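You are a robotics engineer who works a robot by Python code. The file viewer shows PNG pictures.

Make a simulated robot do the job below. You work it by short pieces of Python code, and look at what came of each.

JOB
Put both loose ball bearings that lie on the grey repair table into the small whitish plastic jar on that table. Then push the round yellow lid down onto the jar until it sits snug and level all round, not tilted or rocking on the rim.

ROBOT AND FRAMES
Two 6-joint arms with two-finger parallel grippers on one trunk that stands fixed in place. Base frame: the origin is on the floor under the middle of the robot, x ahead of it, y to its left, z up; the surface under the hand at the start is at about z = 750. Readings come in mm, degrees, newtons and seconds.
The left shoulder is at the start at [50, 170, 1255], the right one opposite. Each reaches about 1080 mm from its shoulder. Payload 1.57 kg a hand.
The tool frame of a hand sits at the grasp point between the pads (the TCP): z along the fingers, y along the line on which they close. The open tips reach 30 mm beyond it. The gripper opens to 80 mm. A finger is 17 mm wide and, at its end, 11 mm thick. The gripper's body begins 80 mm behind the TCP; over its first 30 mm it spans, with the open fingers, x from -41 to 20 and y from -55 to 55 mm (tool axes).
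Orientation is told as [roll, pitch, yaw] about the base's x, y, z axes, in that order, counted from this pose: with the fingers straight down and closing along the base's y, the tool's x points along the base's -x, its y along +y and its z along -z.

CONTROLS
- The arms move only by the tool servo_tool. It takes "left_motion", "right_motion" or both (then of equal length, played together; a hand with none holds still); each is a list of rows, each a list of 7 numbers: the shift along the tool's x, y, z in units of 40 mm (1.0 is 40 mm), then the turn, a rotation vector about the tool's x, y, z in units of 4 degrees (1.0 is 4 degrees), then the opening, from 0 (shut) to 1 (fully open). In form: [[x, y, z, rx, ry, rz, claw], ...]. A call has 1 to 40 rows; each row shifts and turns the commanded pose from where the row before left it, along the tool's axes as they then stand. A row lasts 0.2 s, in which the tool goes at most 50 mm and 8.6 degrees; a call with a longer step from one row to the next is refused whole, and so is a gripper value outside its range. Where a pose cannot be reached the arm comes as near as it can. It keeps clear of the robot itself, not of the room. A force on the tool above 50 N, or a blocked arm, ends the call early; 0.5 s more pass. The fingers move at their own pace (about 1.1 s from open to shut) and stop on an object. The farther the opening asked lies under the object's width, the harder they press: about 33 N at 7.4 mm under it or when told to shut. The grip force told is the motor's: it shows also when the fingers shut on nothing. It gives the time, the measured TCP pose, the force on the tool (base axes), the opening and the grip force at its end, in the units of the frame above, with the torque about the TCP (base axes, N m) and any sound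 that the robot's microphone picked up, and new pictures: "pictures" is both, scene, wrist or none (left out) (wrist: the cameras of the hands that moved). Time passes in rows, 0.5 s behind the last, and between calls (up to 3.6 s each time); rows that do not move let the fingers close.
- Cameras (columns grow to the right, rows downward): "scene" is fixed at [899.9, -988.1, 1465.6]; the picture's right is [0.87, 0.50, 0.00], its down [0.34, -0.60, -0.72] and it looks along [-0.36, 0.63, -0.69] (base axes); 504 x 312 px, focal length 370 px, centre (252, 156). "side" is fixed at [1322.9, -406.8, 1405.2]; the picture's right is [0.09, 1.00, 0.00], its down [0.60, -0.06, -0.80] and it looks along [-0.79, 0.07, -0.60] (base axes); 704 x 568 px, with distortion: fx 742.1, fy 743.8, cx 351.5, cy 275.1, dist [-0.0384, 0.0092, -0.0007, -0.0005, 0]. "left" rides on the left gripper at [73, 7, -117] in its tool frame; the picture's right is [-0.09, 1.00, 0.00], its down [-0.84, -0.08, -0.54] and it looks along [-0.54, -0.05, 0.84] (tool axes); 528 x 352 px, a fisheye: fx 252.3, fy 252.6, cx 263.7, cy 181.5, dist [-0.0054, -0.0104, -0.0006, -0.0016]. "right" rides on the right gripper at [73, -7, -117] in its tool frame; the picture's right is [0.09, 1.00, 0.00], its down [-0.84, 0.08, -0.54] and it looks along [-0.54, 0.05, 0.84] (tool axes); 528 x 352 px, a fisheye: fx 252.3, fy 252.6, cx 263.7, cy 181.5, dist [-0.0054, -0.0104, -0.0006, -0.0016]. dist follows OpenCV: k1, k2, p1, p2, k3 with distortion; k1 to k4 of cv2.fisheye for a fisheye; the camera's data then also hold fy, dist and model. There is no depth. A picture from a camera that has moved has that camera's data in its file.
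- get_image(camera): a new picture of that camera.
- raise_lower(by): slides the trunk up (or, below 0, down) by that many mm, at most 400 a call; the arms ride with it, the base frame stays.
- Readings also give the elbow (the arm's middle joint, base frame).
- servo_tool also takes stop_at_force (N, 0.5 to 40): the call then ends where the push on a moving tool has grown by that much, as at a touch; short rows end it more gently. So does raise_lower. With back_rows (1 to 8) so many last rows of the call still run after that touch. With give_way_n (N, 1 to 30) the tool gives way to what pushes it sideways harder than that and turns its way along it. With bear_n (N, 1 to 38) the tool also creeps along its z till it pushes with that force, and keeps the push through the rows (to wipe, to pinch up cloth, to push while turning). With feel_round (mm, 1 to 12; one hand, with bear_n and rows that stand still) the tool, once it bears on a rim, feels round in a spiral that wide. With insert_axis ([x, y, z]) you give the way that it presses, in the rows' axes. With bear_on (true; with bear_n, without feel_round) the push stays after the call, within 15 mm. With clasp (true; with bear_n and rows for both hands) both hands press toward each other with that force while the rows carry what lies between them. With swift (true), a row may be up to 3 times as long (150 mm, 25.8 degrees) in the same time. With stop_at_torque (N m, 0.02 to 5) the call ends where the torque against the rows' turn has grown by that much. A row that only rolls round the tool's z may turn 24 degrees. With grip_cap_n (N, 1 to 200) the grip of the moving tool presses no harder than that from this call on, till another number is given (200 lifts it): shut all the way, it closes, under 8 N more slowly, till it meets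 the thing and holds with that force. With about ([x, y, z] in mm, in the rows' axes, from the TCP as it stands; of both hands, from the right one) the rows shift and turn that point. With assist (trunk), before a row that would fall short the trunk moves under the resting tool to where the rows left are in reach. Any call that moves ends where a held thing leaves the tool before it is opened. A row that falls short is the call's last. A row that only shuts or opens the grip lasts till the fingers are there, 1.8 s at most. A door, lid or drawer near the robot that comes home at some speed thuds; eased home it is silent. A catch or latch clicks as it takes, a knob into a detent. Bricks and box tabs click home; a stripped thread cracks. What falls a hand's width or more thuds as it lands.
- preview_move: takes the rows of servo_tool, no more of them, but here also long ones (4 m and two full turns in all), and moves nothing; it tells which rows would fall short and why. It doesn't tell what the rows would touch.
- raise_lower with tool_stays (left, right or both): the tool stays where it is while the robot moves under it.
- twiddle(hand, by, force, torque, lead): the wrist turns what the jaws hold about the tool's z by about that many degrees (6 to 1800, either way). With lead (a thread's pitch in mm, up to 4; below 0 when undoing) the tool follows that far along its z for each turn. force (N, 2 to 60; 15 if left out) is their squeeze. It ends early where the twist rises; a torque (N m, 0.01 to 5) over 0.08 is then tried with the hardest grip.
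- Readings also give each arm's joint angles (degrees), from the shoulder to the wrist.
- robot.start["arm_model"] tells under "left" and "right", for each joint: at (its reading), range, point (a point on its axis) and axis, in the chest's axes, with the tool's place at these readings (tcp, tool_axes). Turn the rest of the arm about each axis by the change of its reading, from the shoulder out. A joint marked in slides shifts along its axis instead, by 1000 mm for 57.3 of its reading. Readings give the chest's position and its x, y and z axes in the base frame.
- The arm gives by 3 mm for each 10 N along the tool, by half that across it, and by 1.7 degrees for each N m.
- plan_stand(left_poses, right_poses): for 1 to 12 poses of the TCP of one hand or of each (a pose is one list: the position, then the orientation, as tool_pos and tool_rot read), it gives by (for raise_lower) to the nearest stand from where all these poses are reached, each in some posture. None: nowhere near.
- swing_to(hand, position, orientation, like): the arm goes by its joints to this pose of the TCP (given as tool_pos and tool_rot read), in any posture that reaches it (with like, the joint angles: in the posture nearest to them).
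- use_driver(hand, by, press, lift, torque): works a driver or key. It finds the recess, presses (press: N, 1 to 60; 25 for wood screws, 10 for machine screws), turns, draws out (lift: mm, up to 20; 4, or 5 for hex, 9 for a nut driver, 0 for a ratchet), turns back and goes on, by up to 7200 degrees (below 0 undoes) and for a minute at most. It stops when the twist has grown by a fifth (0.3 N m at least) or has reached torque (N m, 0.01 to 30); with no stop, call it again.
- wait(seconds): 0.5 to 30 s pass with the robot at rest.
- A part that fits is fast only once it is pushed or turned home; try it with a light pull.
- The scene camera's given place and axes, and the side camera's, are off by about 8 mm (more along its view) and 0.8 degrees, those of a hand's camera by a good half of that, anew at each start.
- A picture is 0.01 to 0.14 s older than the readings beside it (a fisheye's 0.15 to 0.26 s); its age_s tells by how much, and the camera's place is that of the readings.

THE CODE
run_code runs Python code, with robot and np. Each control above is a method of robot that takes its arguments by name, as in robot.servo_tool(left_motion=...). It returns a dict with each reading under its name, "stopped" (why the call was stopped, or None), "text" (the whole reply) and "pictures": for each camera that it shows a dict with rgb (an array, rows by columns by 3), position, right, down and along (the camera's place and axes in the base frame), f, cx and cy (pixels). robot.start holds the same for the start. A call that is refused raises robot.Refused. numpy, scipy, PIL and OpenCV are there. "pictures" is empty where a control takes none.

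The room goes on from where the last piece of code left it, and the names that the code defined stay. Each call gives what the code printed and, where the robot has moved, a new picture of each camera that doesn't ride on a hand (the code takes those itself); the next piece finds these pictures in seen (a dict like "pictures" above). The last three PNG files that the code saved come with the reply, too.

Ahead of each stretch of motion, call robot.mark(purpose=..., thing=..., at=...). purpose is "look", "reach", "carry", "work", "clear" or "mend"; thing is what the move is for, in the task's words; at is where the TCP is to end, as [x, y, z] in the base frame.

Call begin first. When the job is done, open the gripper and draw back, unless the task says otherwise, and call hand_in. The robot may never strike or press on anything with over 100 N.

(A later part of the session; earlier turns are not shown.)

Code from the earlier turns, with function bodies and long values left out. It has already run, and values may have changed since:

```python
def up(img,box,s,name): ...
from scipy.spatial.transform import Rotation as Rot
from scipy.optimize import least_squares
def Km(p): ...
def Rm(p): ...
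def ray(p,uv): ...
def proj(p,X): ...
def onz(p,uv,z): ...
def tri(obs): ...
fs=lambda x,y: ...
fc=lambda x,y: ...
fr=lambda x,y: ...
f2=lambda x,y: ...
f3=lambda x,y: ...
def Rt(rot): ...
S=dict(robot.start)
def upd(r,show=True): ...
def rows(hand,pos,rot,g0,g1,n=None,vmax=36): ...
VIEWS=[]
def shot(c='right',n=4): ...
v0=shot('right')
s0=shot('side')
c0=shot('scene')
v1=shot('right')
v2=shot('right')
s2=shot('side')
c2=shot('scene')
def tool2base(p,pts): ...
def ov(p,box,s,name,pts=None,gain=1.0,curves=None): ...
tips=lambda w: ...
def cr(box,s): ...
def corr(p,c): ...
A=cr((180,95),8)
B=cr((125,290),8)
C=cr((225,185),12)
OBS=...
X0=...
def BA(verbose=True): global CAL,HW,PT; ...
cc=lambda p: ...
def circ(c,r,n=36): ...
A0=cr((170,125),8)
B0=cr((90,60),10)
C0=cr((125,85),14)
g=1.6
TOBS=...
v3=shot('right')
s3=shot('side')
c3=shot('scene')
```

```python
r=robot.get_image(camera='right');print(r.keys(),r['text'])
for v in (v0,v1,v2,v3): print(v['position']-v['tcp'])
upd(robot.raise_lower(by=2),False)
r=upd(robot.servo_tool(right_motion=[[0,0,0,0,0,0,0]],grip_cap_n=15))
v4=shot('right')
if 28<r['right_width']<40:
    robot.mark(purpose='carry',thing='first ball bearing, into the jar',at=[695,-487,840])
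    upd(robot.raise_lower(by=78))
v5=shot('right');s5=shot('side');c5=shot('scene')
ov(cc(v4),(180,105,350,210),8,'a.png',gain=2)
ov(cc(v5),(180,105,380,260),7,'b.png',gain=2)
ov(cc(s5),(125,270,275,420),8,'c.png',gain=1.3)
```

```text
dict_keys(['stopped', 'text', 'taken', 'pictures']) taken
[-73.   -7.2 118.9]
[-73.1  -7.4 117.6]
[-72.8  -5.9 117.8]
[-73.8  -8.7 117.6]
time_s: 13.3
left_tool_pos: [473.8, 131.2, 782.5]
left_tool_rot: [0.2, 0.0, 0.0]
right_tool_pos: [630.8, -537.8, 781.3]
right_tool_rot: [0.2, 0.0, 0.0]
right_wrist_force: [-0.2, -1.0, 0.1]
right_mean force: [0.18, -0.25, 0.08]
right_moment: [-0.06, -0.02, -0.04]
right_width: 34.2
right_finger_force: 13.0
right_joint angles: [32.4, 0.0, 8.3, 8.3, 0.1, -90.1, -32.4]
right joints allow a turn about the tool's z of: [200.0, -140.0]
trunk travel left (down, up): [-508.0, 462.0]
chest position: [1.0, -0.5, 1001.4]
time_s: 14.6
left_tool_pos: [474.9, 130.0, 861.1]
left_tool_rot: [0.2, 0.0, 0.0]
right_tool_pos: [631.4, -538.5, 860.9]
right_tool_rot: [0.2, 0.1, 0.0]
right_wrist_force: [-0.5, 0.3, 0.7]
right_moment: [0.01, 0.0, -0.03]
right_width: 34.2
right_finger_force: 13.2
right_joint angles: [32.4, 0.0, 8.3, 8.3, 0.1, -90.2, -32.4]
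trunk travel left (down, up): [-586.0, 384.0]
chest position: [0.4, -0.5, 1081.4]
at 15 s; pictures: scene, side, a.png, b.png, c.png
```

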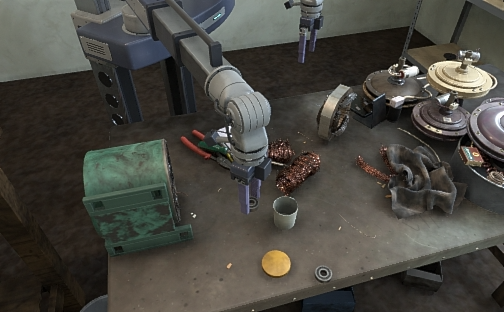

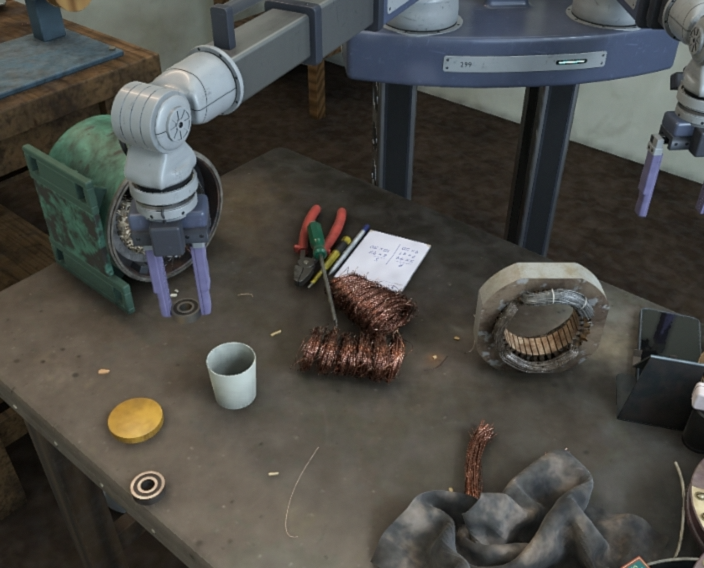

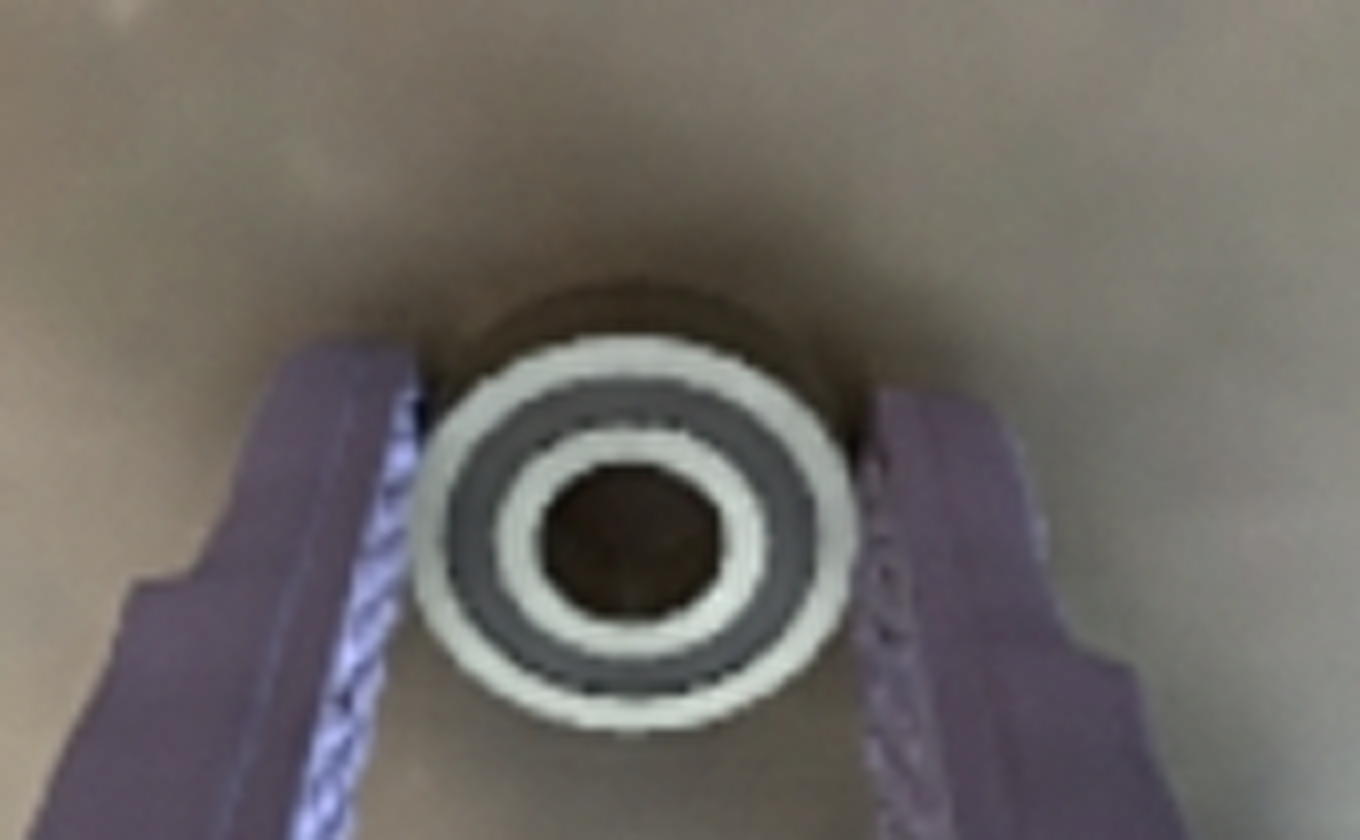

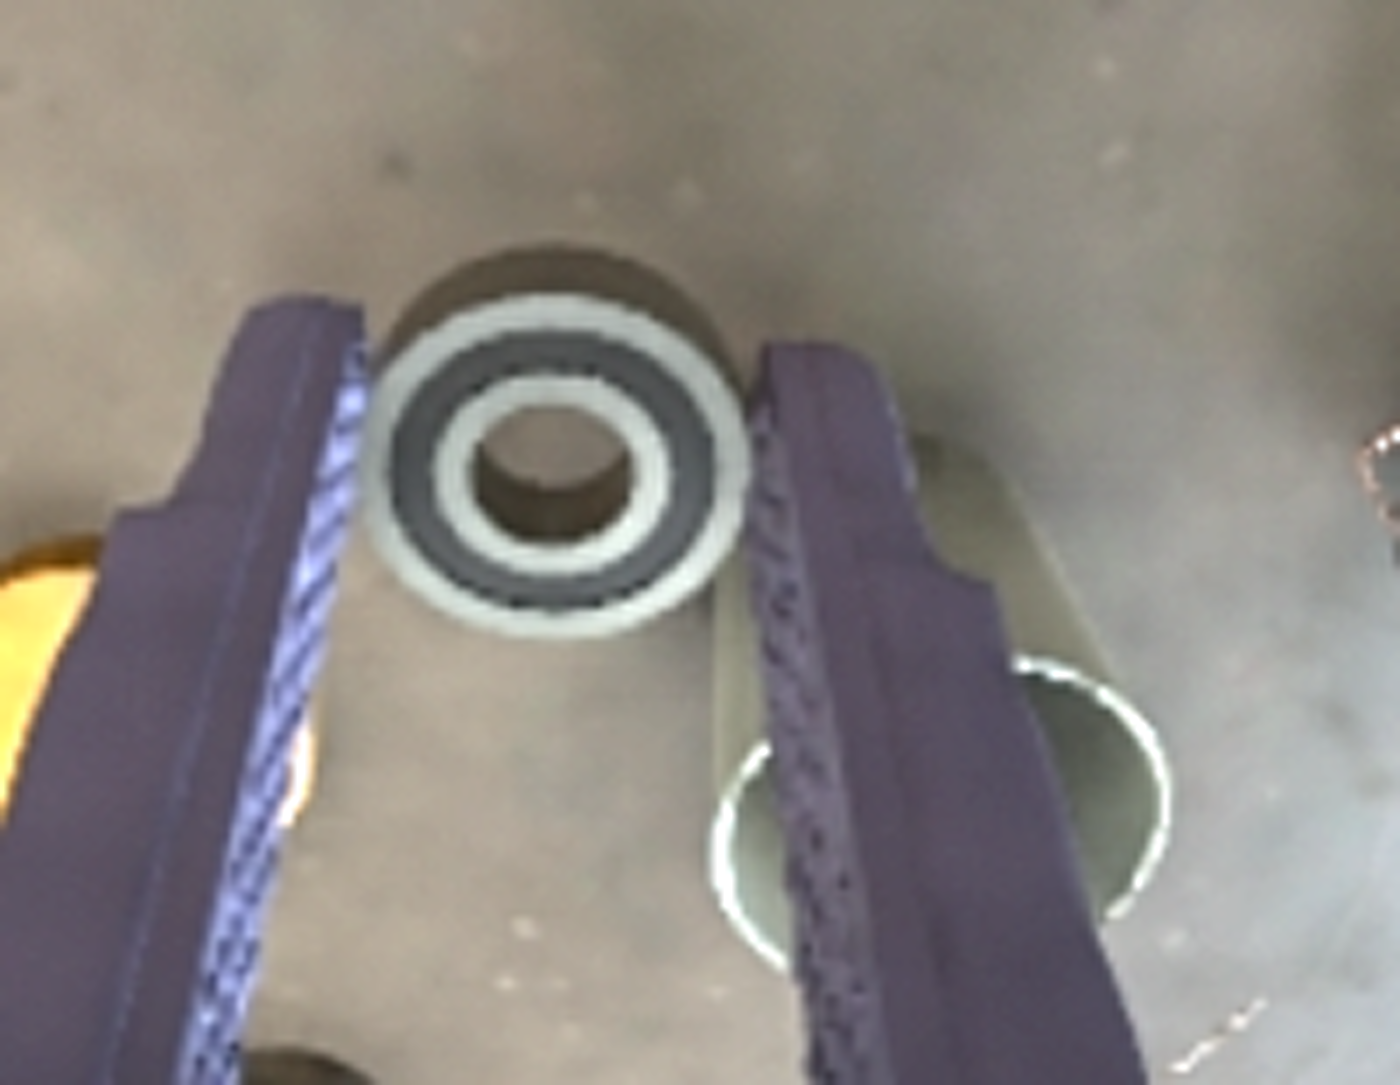

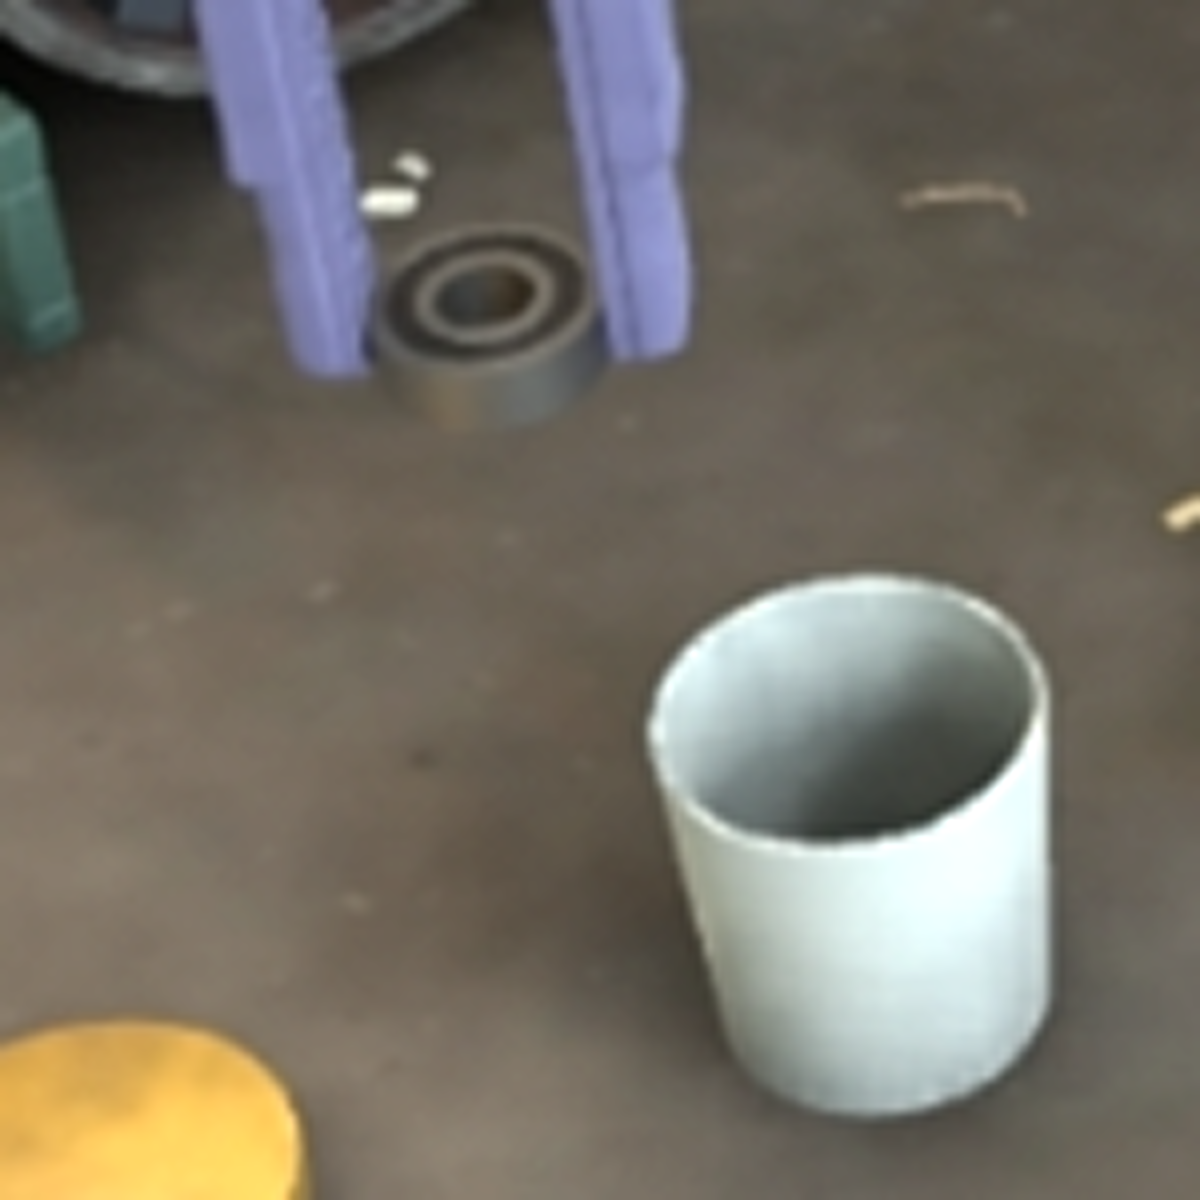

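```python
Rmount=Rot.from_matrix([Rm(v)@Rt(v['rot']) for v in VIEWS if v['cam']=='right']).mean().as_matrix()  # cam<-tool
tmount=np.mean([Rt(v['rot']).T@(v['position']-v['tcp']) for v in VIEWS if v['cam']=='right'],axis=0);print(tmount)
key=lambda p:tuple(p['tcp'])
A4=cr((180,105),8);B5=cr((125,270),8);A5=cr((180,105),7)
OBS+=[(v3,'b1',A4(625,549),.5),(v5,'jar',A5(940,826),1.5)]
TOBS+=[(v3,(1,-27.7-g),A4(277,333),.6),(s3,(-1,-27.7-g),B(376,612),.6),(c3,(1,27.7+g),C(352,372),.6),(c3,(-1,27.7+g),C(425,402),.6)]
HOBS=[(v4,'h1',A4(631,539),.5),(s5,'h1',B5(484,298),.4)] # in-hand points (tool frame)
XH={'h1':[0,0,20]}
EXTRA=[lambda p,h,T:[(p['c1'][2]-751.5)/1,(p['c2'][2]-751.5)/1,(p['b1'][2]-p['b2'][2])/.1,(p['b1'][2]-761.3)/.6,(T[key(v3)][0][2]-780)/.3,(h['h1'][1])/.2]]
def BA2(verbose=True):
    global CAL,PT,HW,TT,HP
    names=sorted({o[1] for o in OBS});hn=sorted({o[1] for o in HOBS});ci={'right':0,'side':1,'scene':2}
    used=[o[0] for o in OBS+HOBS if o[0]['cam']=='right']+[o[0] for o in TOBS+HOBS]
    ks=sorted({key(p) for p in used});base={}
    for k in ks:
        ps=[p for p in VIEWS if key(p)==k];R=Rt(ps[0]['rot']);e=[np.array(k)]+[p['position']-R@tmount for p in ps if p['cam']=='right'][:1]
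        base[k]=(np.mean(e,axis=0),R)
    n1=19+3*len(names);n2=n1+3*len(hn)
    def unpack(x):
        d=x[n2:].reshape(-1,6)
        T={k:(base[k][0]+d[i,:3],Rot.from_rotvec(np.radians(d[i,3:])).as_matrix()@base[k][1]) for i,k in enumerate(ks)}
        return x[:18].reshape(3,6),x[18],dict(zip(names,x[19:n1].reshape(-1,3))),dict(zip(hn,x[n1:n2].reshape(-1,3))),T,d
    def res(x,det=False):
        cal,hw,pts,hp,T,d=unpack(x);cache={}
        def cam(p):
            if id(p) not in cache:
                q=p
                if p['cam']=='right':
                    t,R=T[key(p)];q=dict(p);q['position']=t+R@tmount;q['right'],q['down'],q['along']=Rmount@R.T
                cache[id(p)]=corr(q,cal[ci[p['cam']]])
            return cache[id(p)]
        r=[]
        for p,k,uv,sg in OBS: r.append((proj(cam(p),pts[k])[0]-uv)/sg)
        for p,(sx,y),uv,sg in TOBS: t,R=T[key(p)];r.append((proj(cam(p),t+R@[sx*hw,y,30])[0]-uv)/sg)
        for p,k,uv,sg in HOBS: t,R=T[key(p)];r.append((proj(cam(p),t+R@hp[k])[0]-uv)/sg)
        if det: return np.array(r)
        r+=[cal[0]/[3,3,4,.5,.5,.5],cal[1]/[6,6,10,.8,.8,.8],cal[2]/[6,6,10,.8,.8,.8],[(hw-8)/.7],(d/[.5,.5,.5,.07,.07,.07]).ravel()]+[f(pts,hp,T) for f in EXTRA]
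        return np.concatenate(r)
    x0=np.r_[np.zeros(18),8,np.ravel([X0[k] for k in names]),np.ravel([XH[k] for k in hn]),np.zeros(6*len(ks))]
    s=least_squares(res,x0,method='lm')
    sd=np.sqrt(np.diag(np.linalg.inv(s.jac.T@s.jac)))
    cal,HW,PT,HP,TT,d=unpack(s.x);CAL={k:cal[i] for k,i in ci.items()}
    if verbose:
        for k in CAL: print(k,CAL[k].round(2))
        for i,k in enumerate(names): print(k,PT[k].round(1),sd[19+3*i:22+3*i].round(1))
        print({k:v.round(1) for k,v in HP.items()});print(d.round(2))
        print('hw',HW,'res',np.linalg.norm(res(s.x,True),axis=1).round(1))
def Tof(p):
    if key(p) in TT: return TT[key(p)]
    R=Rt(p['rot']);e=[p['tcp']]+[q['position']-R@tmount for q in VIEWS if key(q)==key(p) and q['cam']=='right'][:1]
    return np.mean(e,axis=0),R
def tool2base(p,pts): t,R=Tof(p);return t+np.array(pts,float)@R.T
def cc(p):
    q=p
    if p['cam']=='right':
        t,R=Tof(p);q=dict(p);q['position']=t+R@tmount;q['right'],q['down'],q['along']=Rmount@R.T
    return corr(q,CAL[p['cam']])
BA2()
pts=np.r_[circ(PT['jar'],28),circ([*PT['jar'][:2],750],25),circ(PT['b1'],17.5),circ([*PT['b1'][:2],750],17.5),circ(PT['lid'],30.5),circ([*PT['lid'][:2],750],30.5)]
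ov(cc(s2),(95,325,275,455),8,'b.png',pts)
ov(cc(v5),(150,105,380,260),6,'a.png',pts,gain=2)
```

```text
[  72.84929374   -7.36222758 -117.6294289 ]
right [ 3.33 -5.42 -0.09  0.01 -0.11  0.35]
side [ 1.91 -1.14  5.71  0.53  0.04  0.09]
scene [ 0.78 -3.17  7.9  -0.23  0.36 -0.44]
b1 [ 634.3 -538.4  760.5] [0.5 0.4 0.4]
b2 [ 825.2 -572.4  760.5] [0.8 0.8 0.4]
c1 [ 643.1 -649.6  751.3] [0.7 0.6 0.7]
c2 [ 591.1 -437.5  751.2] [0.7 0.7 0.7]
jar [ 694.3 -485.8  808.1] [0.6 0.5 0.7]
lid [ 729.3 -598.1  758.8] [0.7 0.6 0.7]
{'h1': array([-3. , -0. , 21.4])}
[[-0.15  0.09 -0.34  0.02  0.04  0.  ]
 [ 0.    0.    0.   -0.   -0.    0.  ]
 [-0.37 -0.07 -0.37 -0.01  0.01  0.  ]
 [-0.31  0.1  -0.04  0.    0.   -0.  ]
 [ 0.88 -0.1   1.56 -0.02 -0.06  0.01]
 [-0.02 -0.07  0.   -0.01 -0.   -0.01]]
hw 8.067544498253334 res [0.6 0.5 1.1 0.4 0.7 0.9 0.2 0.2 0.5 0.3 1.1 0.5 0.9 0.6 0.6 0.8 1.2 1.
 1.1 2.4 2.2 1.3 1.6 0.2 0.5 0.2 0.5 0.8 2.9 0.9 0.9 0.9 0.7 0.8 0.7 0.4
 1.1 1.2 0.3 0.4 0.8 0.8 0.3 0.9 0.4 0.9 1.3 0.2 0.2]
at 15 s; pictures: b.png, a.png
```

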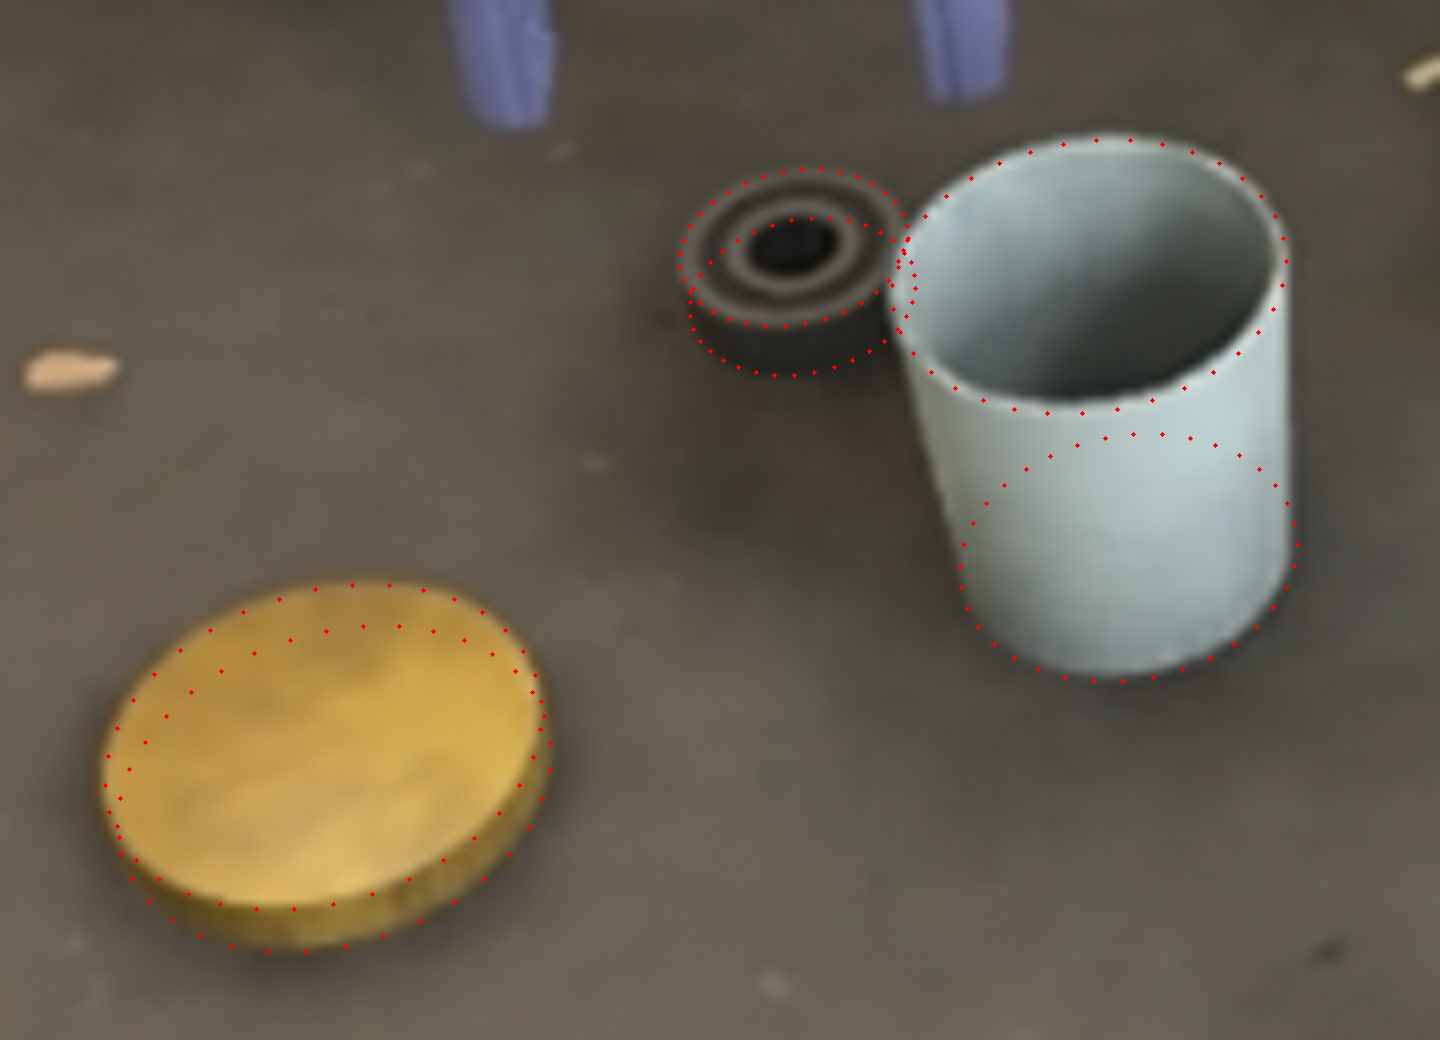

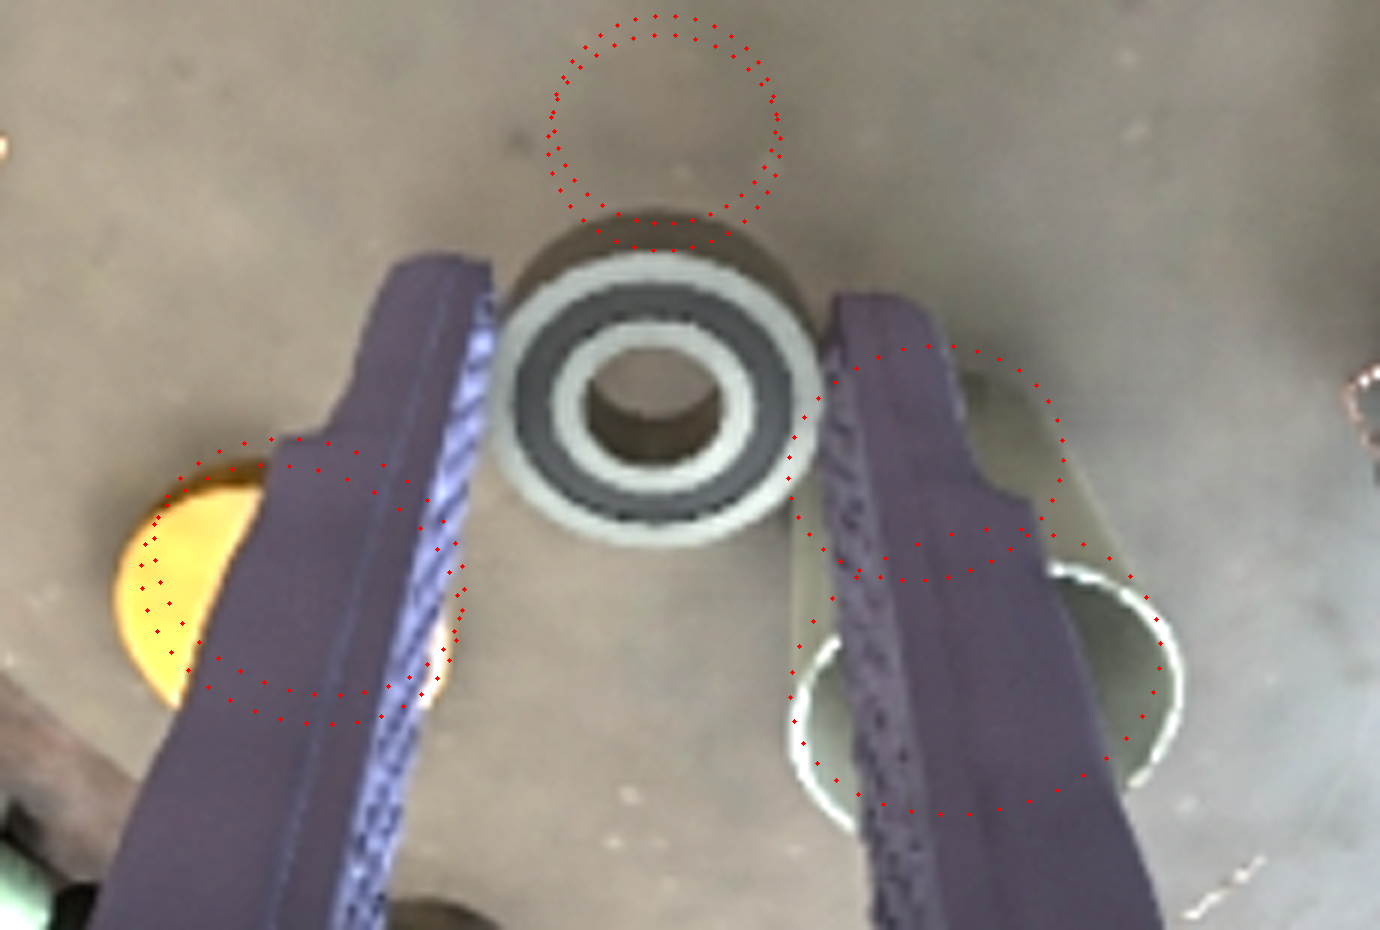

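```python
v6=shot('right');s6=shot('side')
print(v5['position'],v6['position'],v5['age_s'],v6['age_s'],np.abs(v5['rgb'].astype(float)-v6['rgb']).mean(),np.abs(s5['rgb'].astype(float)-s6['rgb']).mean())
ov(cc(v6),(150,105,380,260),6,'a.png',pts,gain=2)
ov(cc(v2),(150,105,380,290),6,'b.png',pts,gain=2)
ov(cc(v1),(180,55,340,205),7,'c.png',pts,gain=2)
```

```text
[ 557.8 -546.7  977.5] [ 557.8 -546.7  977.5] 0.215 0.215 0.6025238177226814 0.4242732674455826
at 15 s; pictures: a.png, b.png, c.png
```

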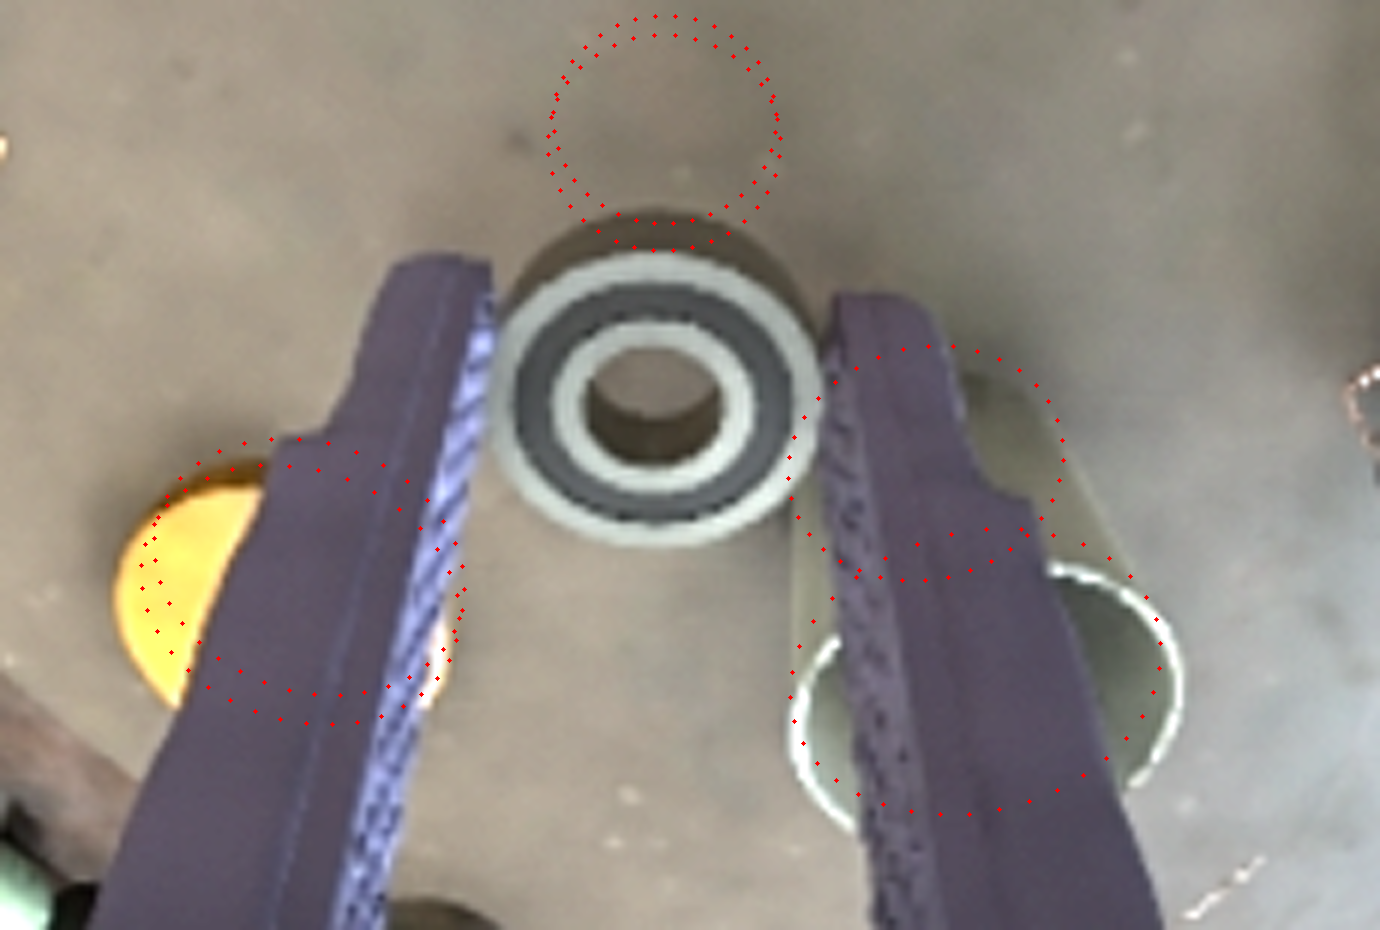

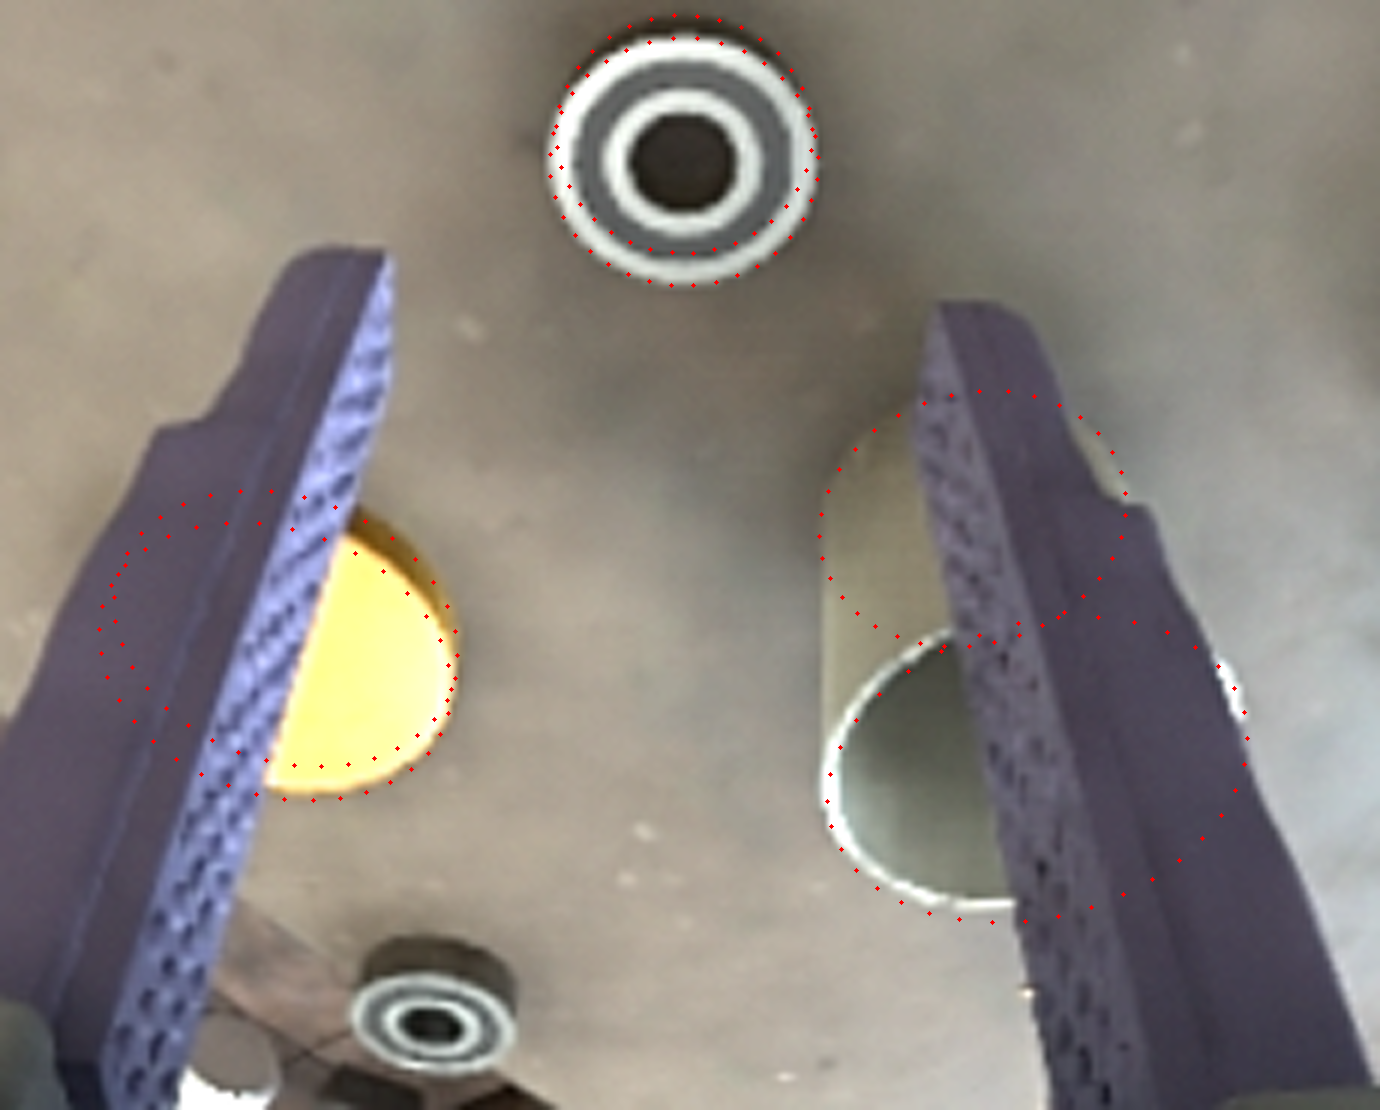

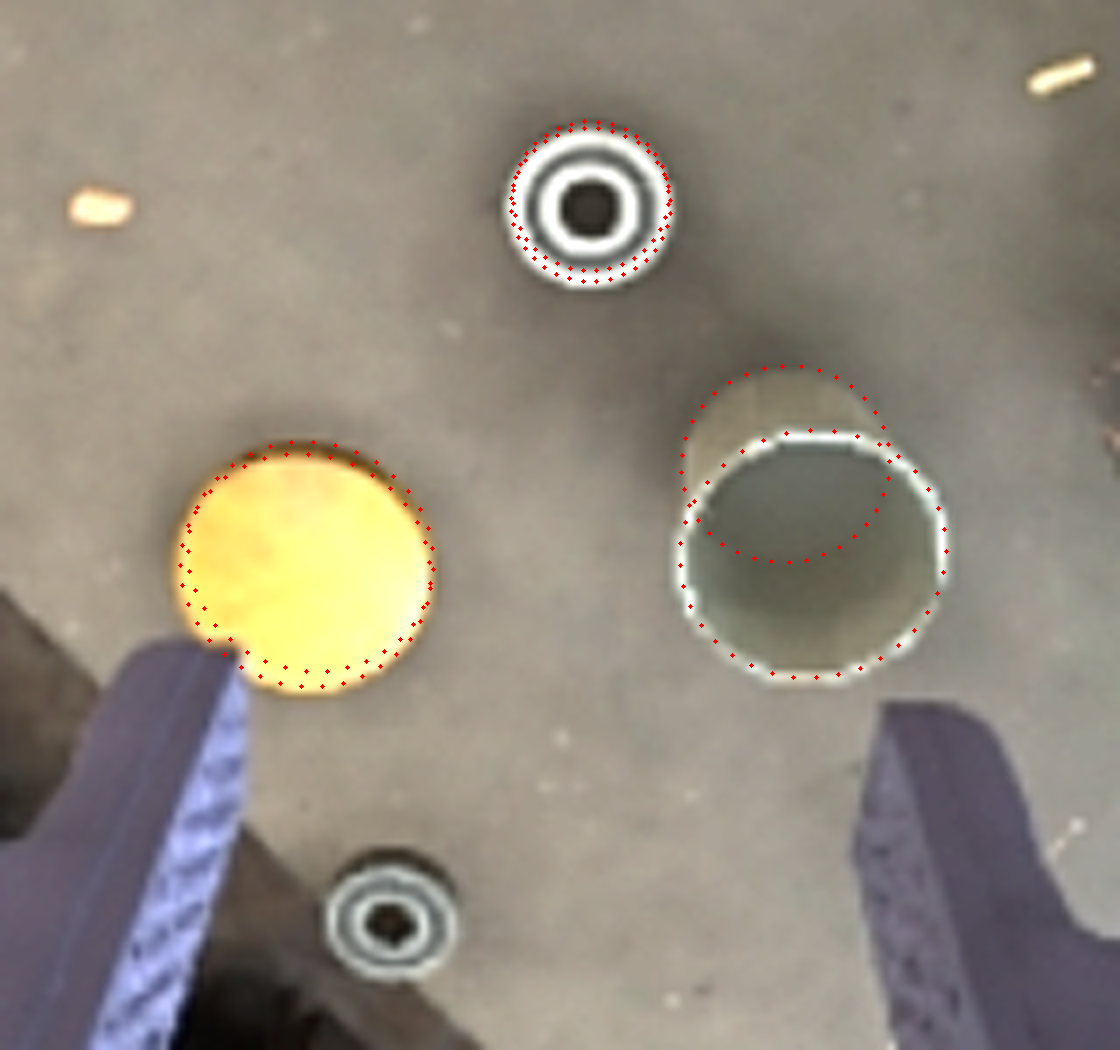

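```python
upd(robot.wait(seconds=0.5))
v7=shot('right');s7=shot('side');c7=shot('scene')
ov(cc(v7),(100,55,400,290),5,'a.png',pts,gain=2)
ov(cc(s7),(125,270,275,420),8,'b.png',tool2base(s7,[HP['h1']]),gain=1.3)
ov(cc(c7),(225,175,310,245),12,'c.png',tool2base(c7,[HP['h1']]),gain=1.3)
```

```text
time_s: 15.1
left_tool_pos: [474.6, 131.2, 860.3]
left_tool_rot: [0.2, 0.0, 0.0]
right_tool_pos: [632.7, -538.3, 858.7]
right_tool_rot: [0.2, 0.1, 0.0]
right_wrist_force: [-0.2, 0.5, 0.0]
right_mean force: [0.31, -0.06, -0.24]
right_moment: [0.02, -0.02, 0.0]
right_width: 34.2
right_finger_force: 13.1
right_joint angles: [32.3, 0.0, 8.3, 8.3, 0.1, -90.2, -32.4]
trunk travel left (down, up): [-586.0, 384.0]
chest position: [0.1, -1.1, 1080.3]
at 15 s; pictures: scene, side, a.png, b.png, c.png
```

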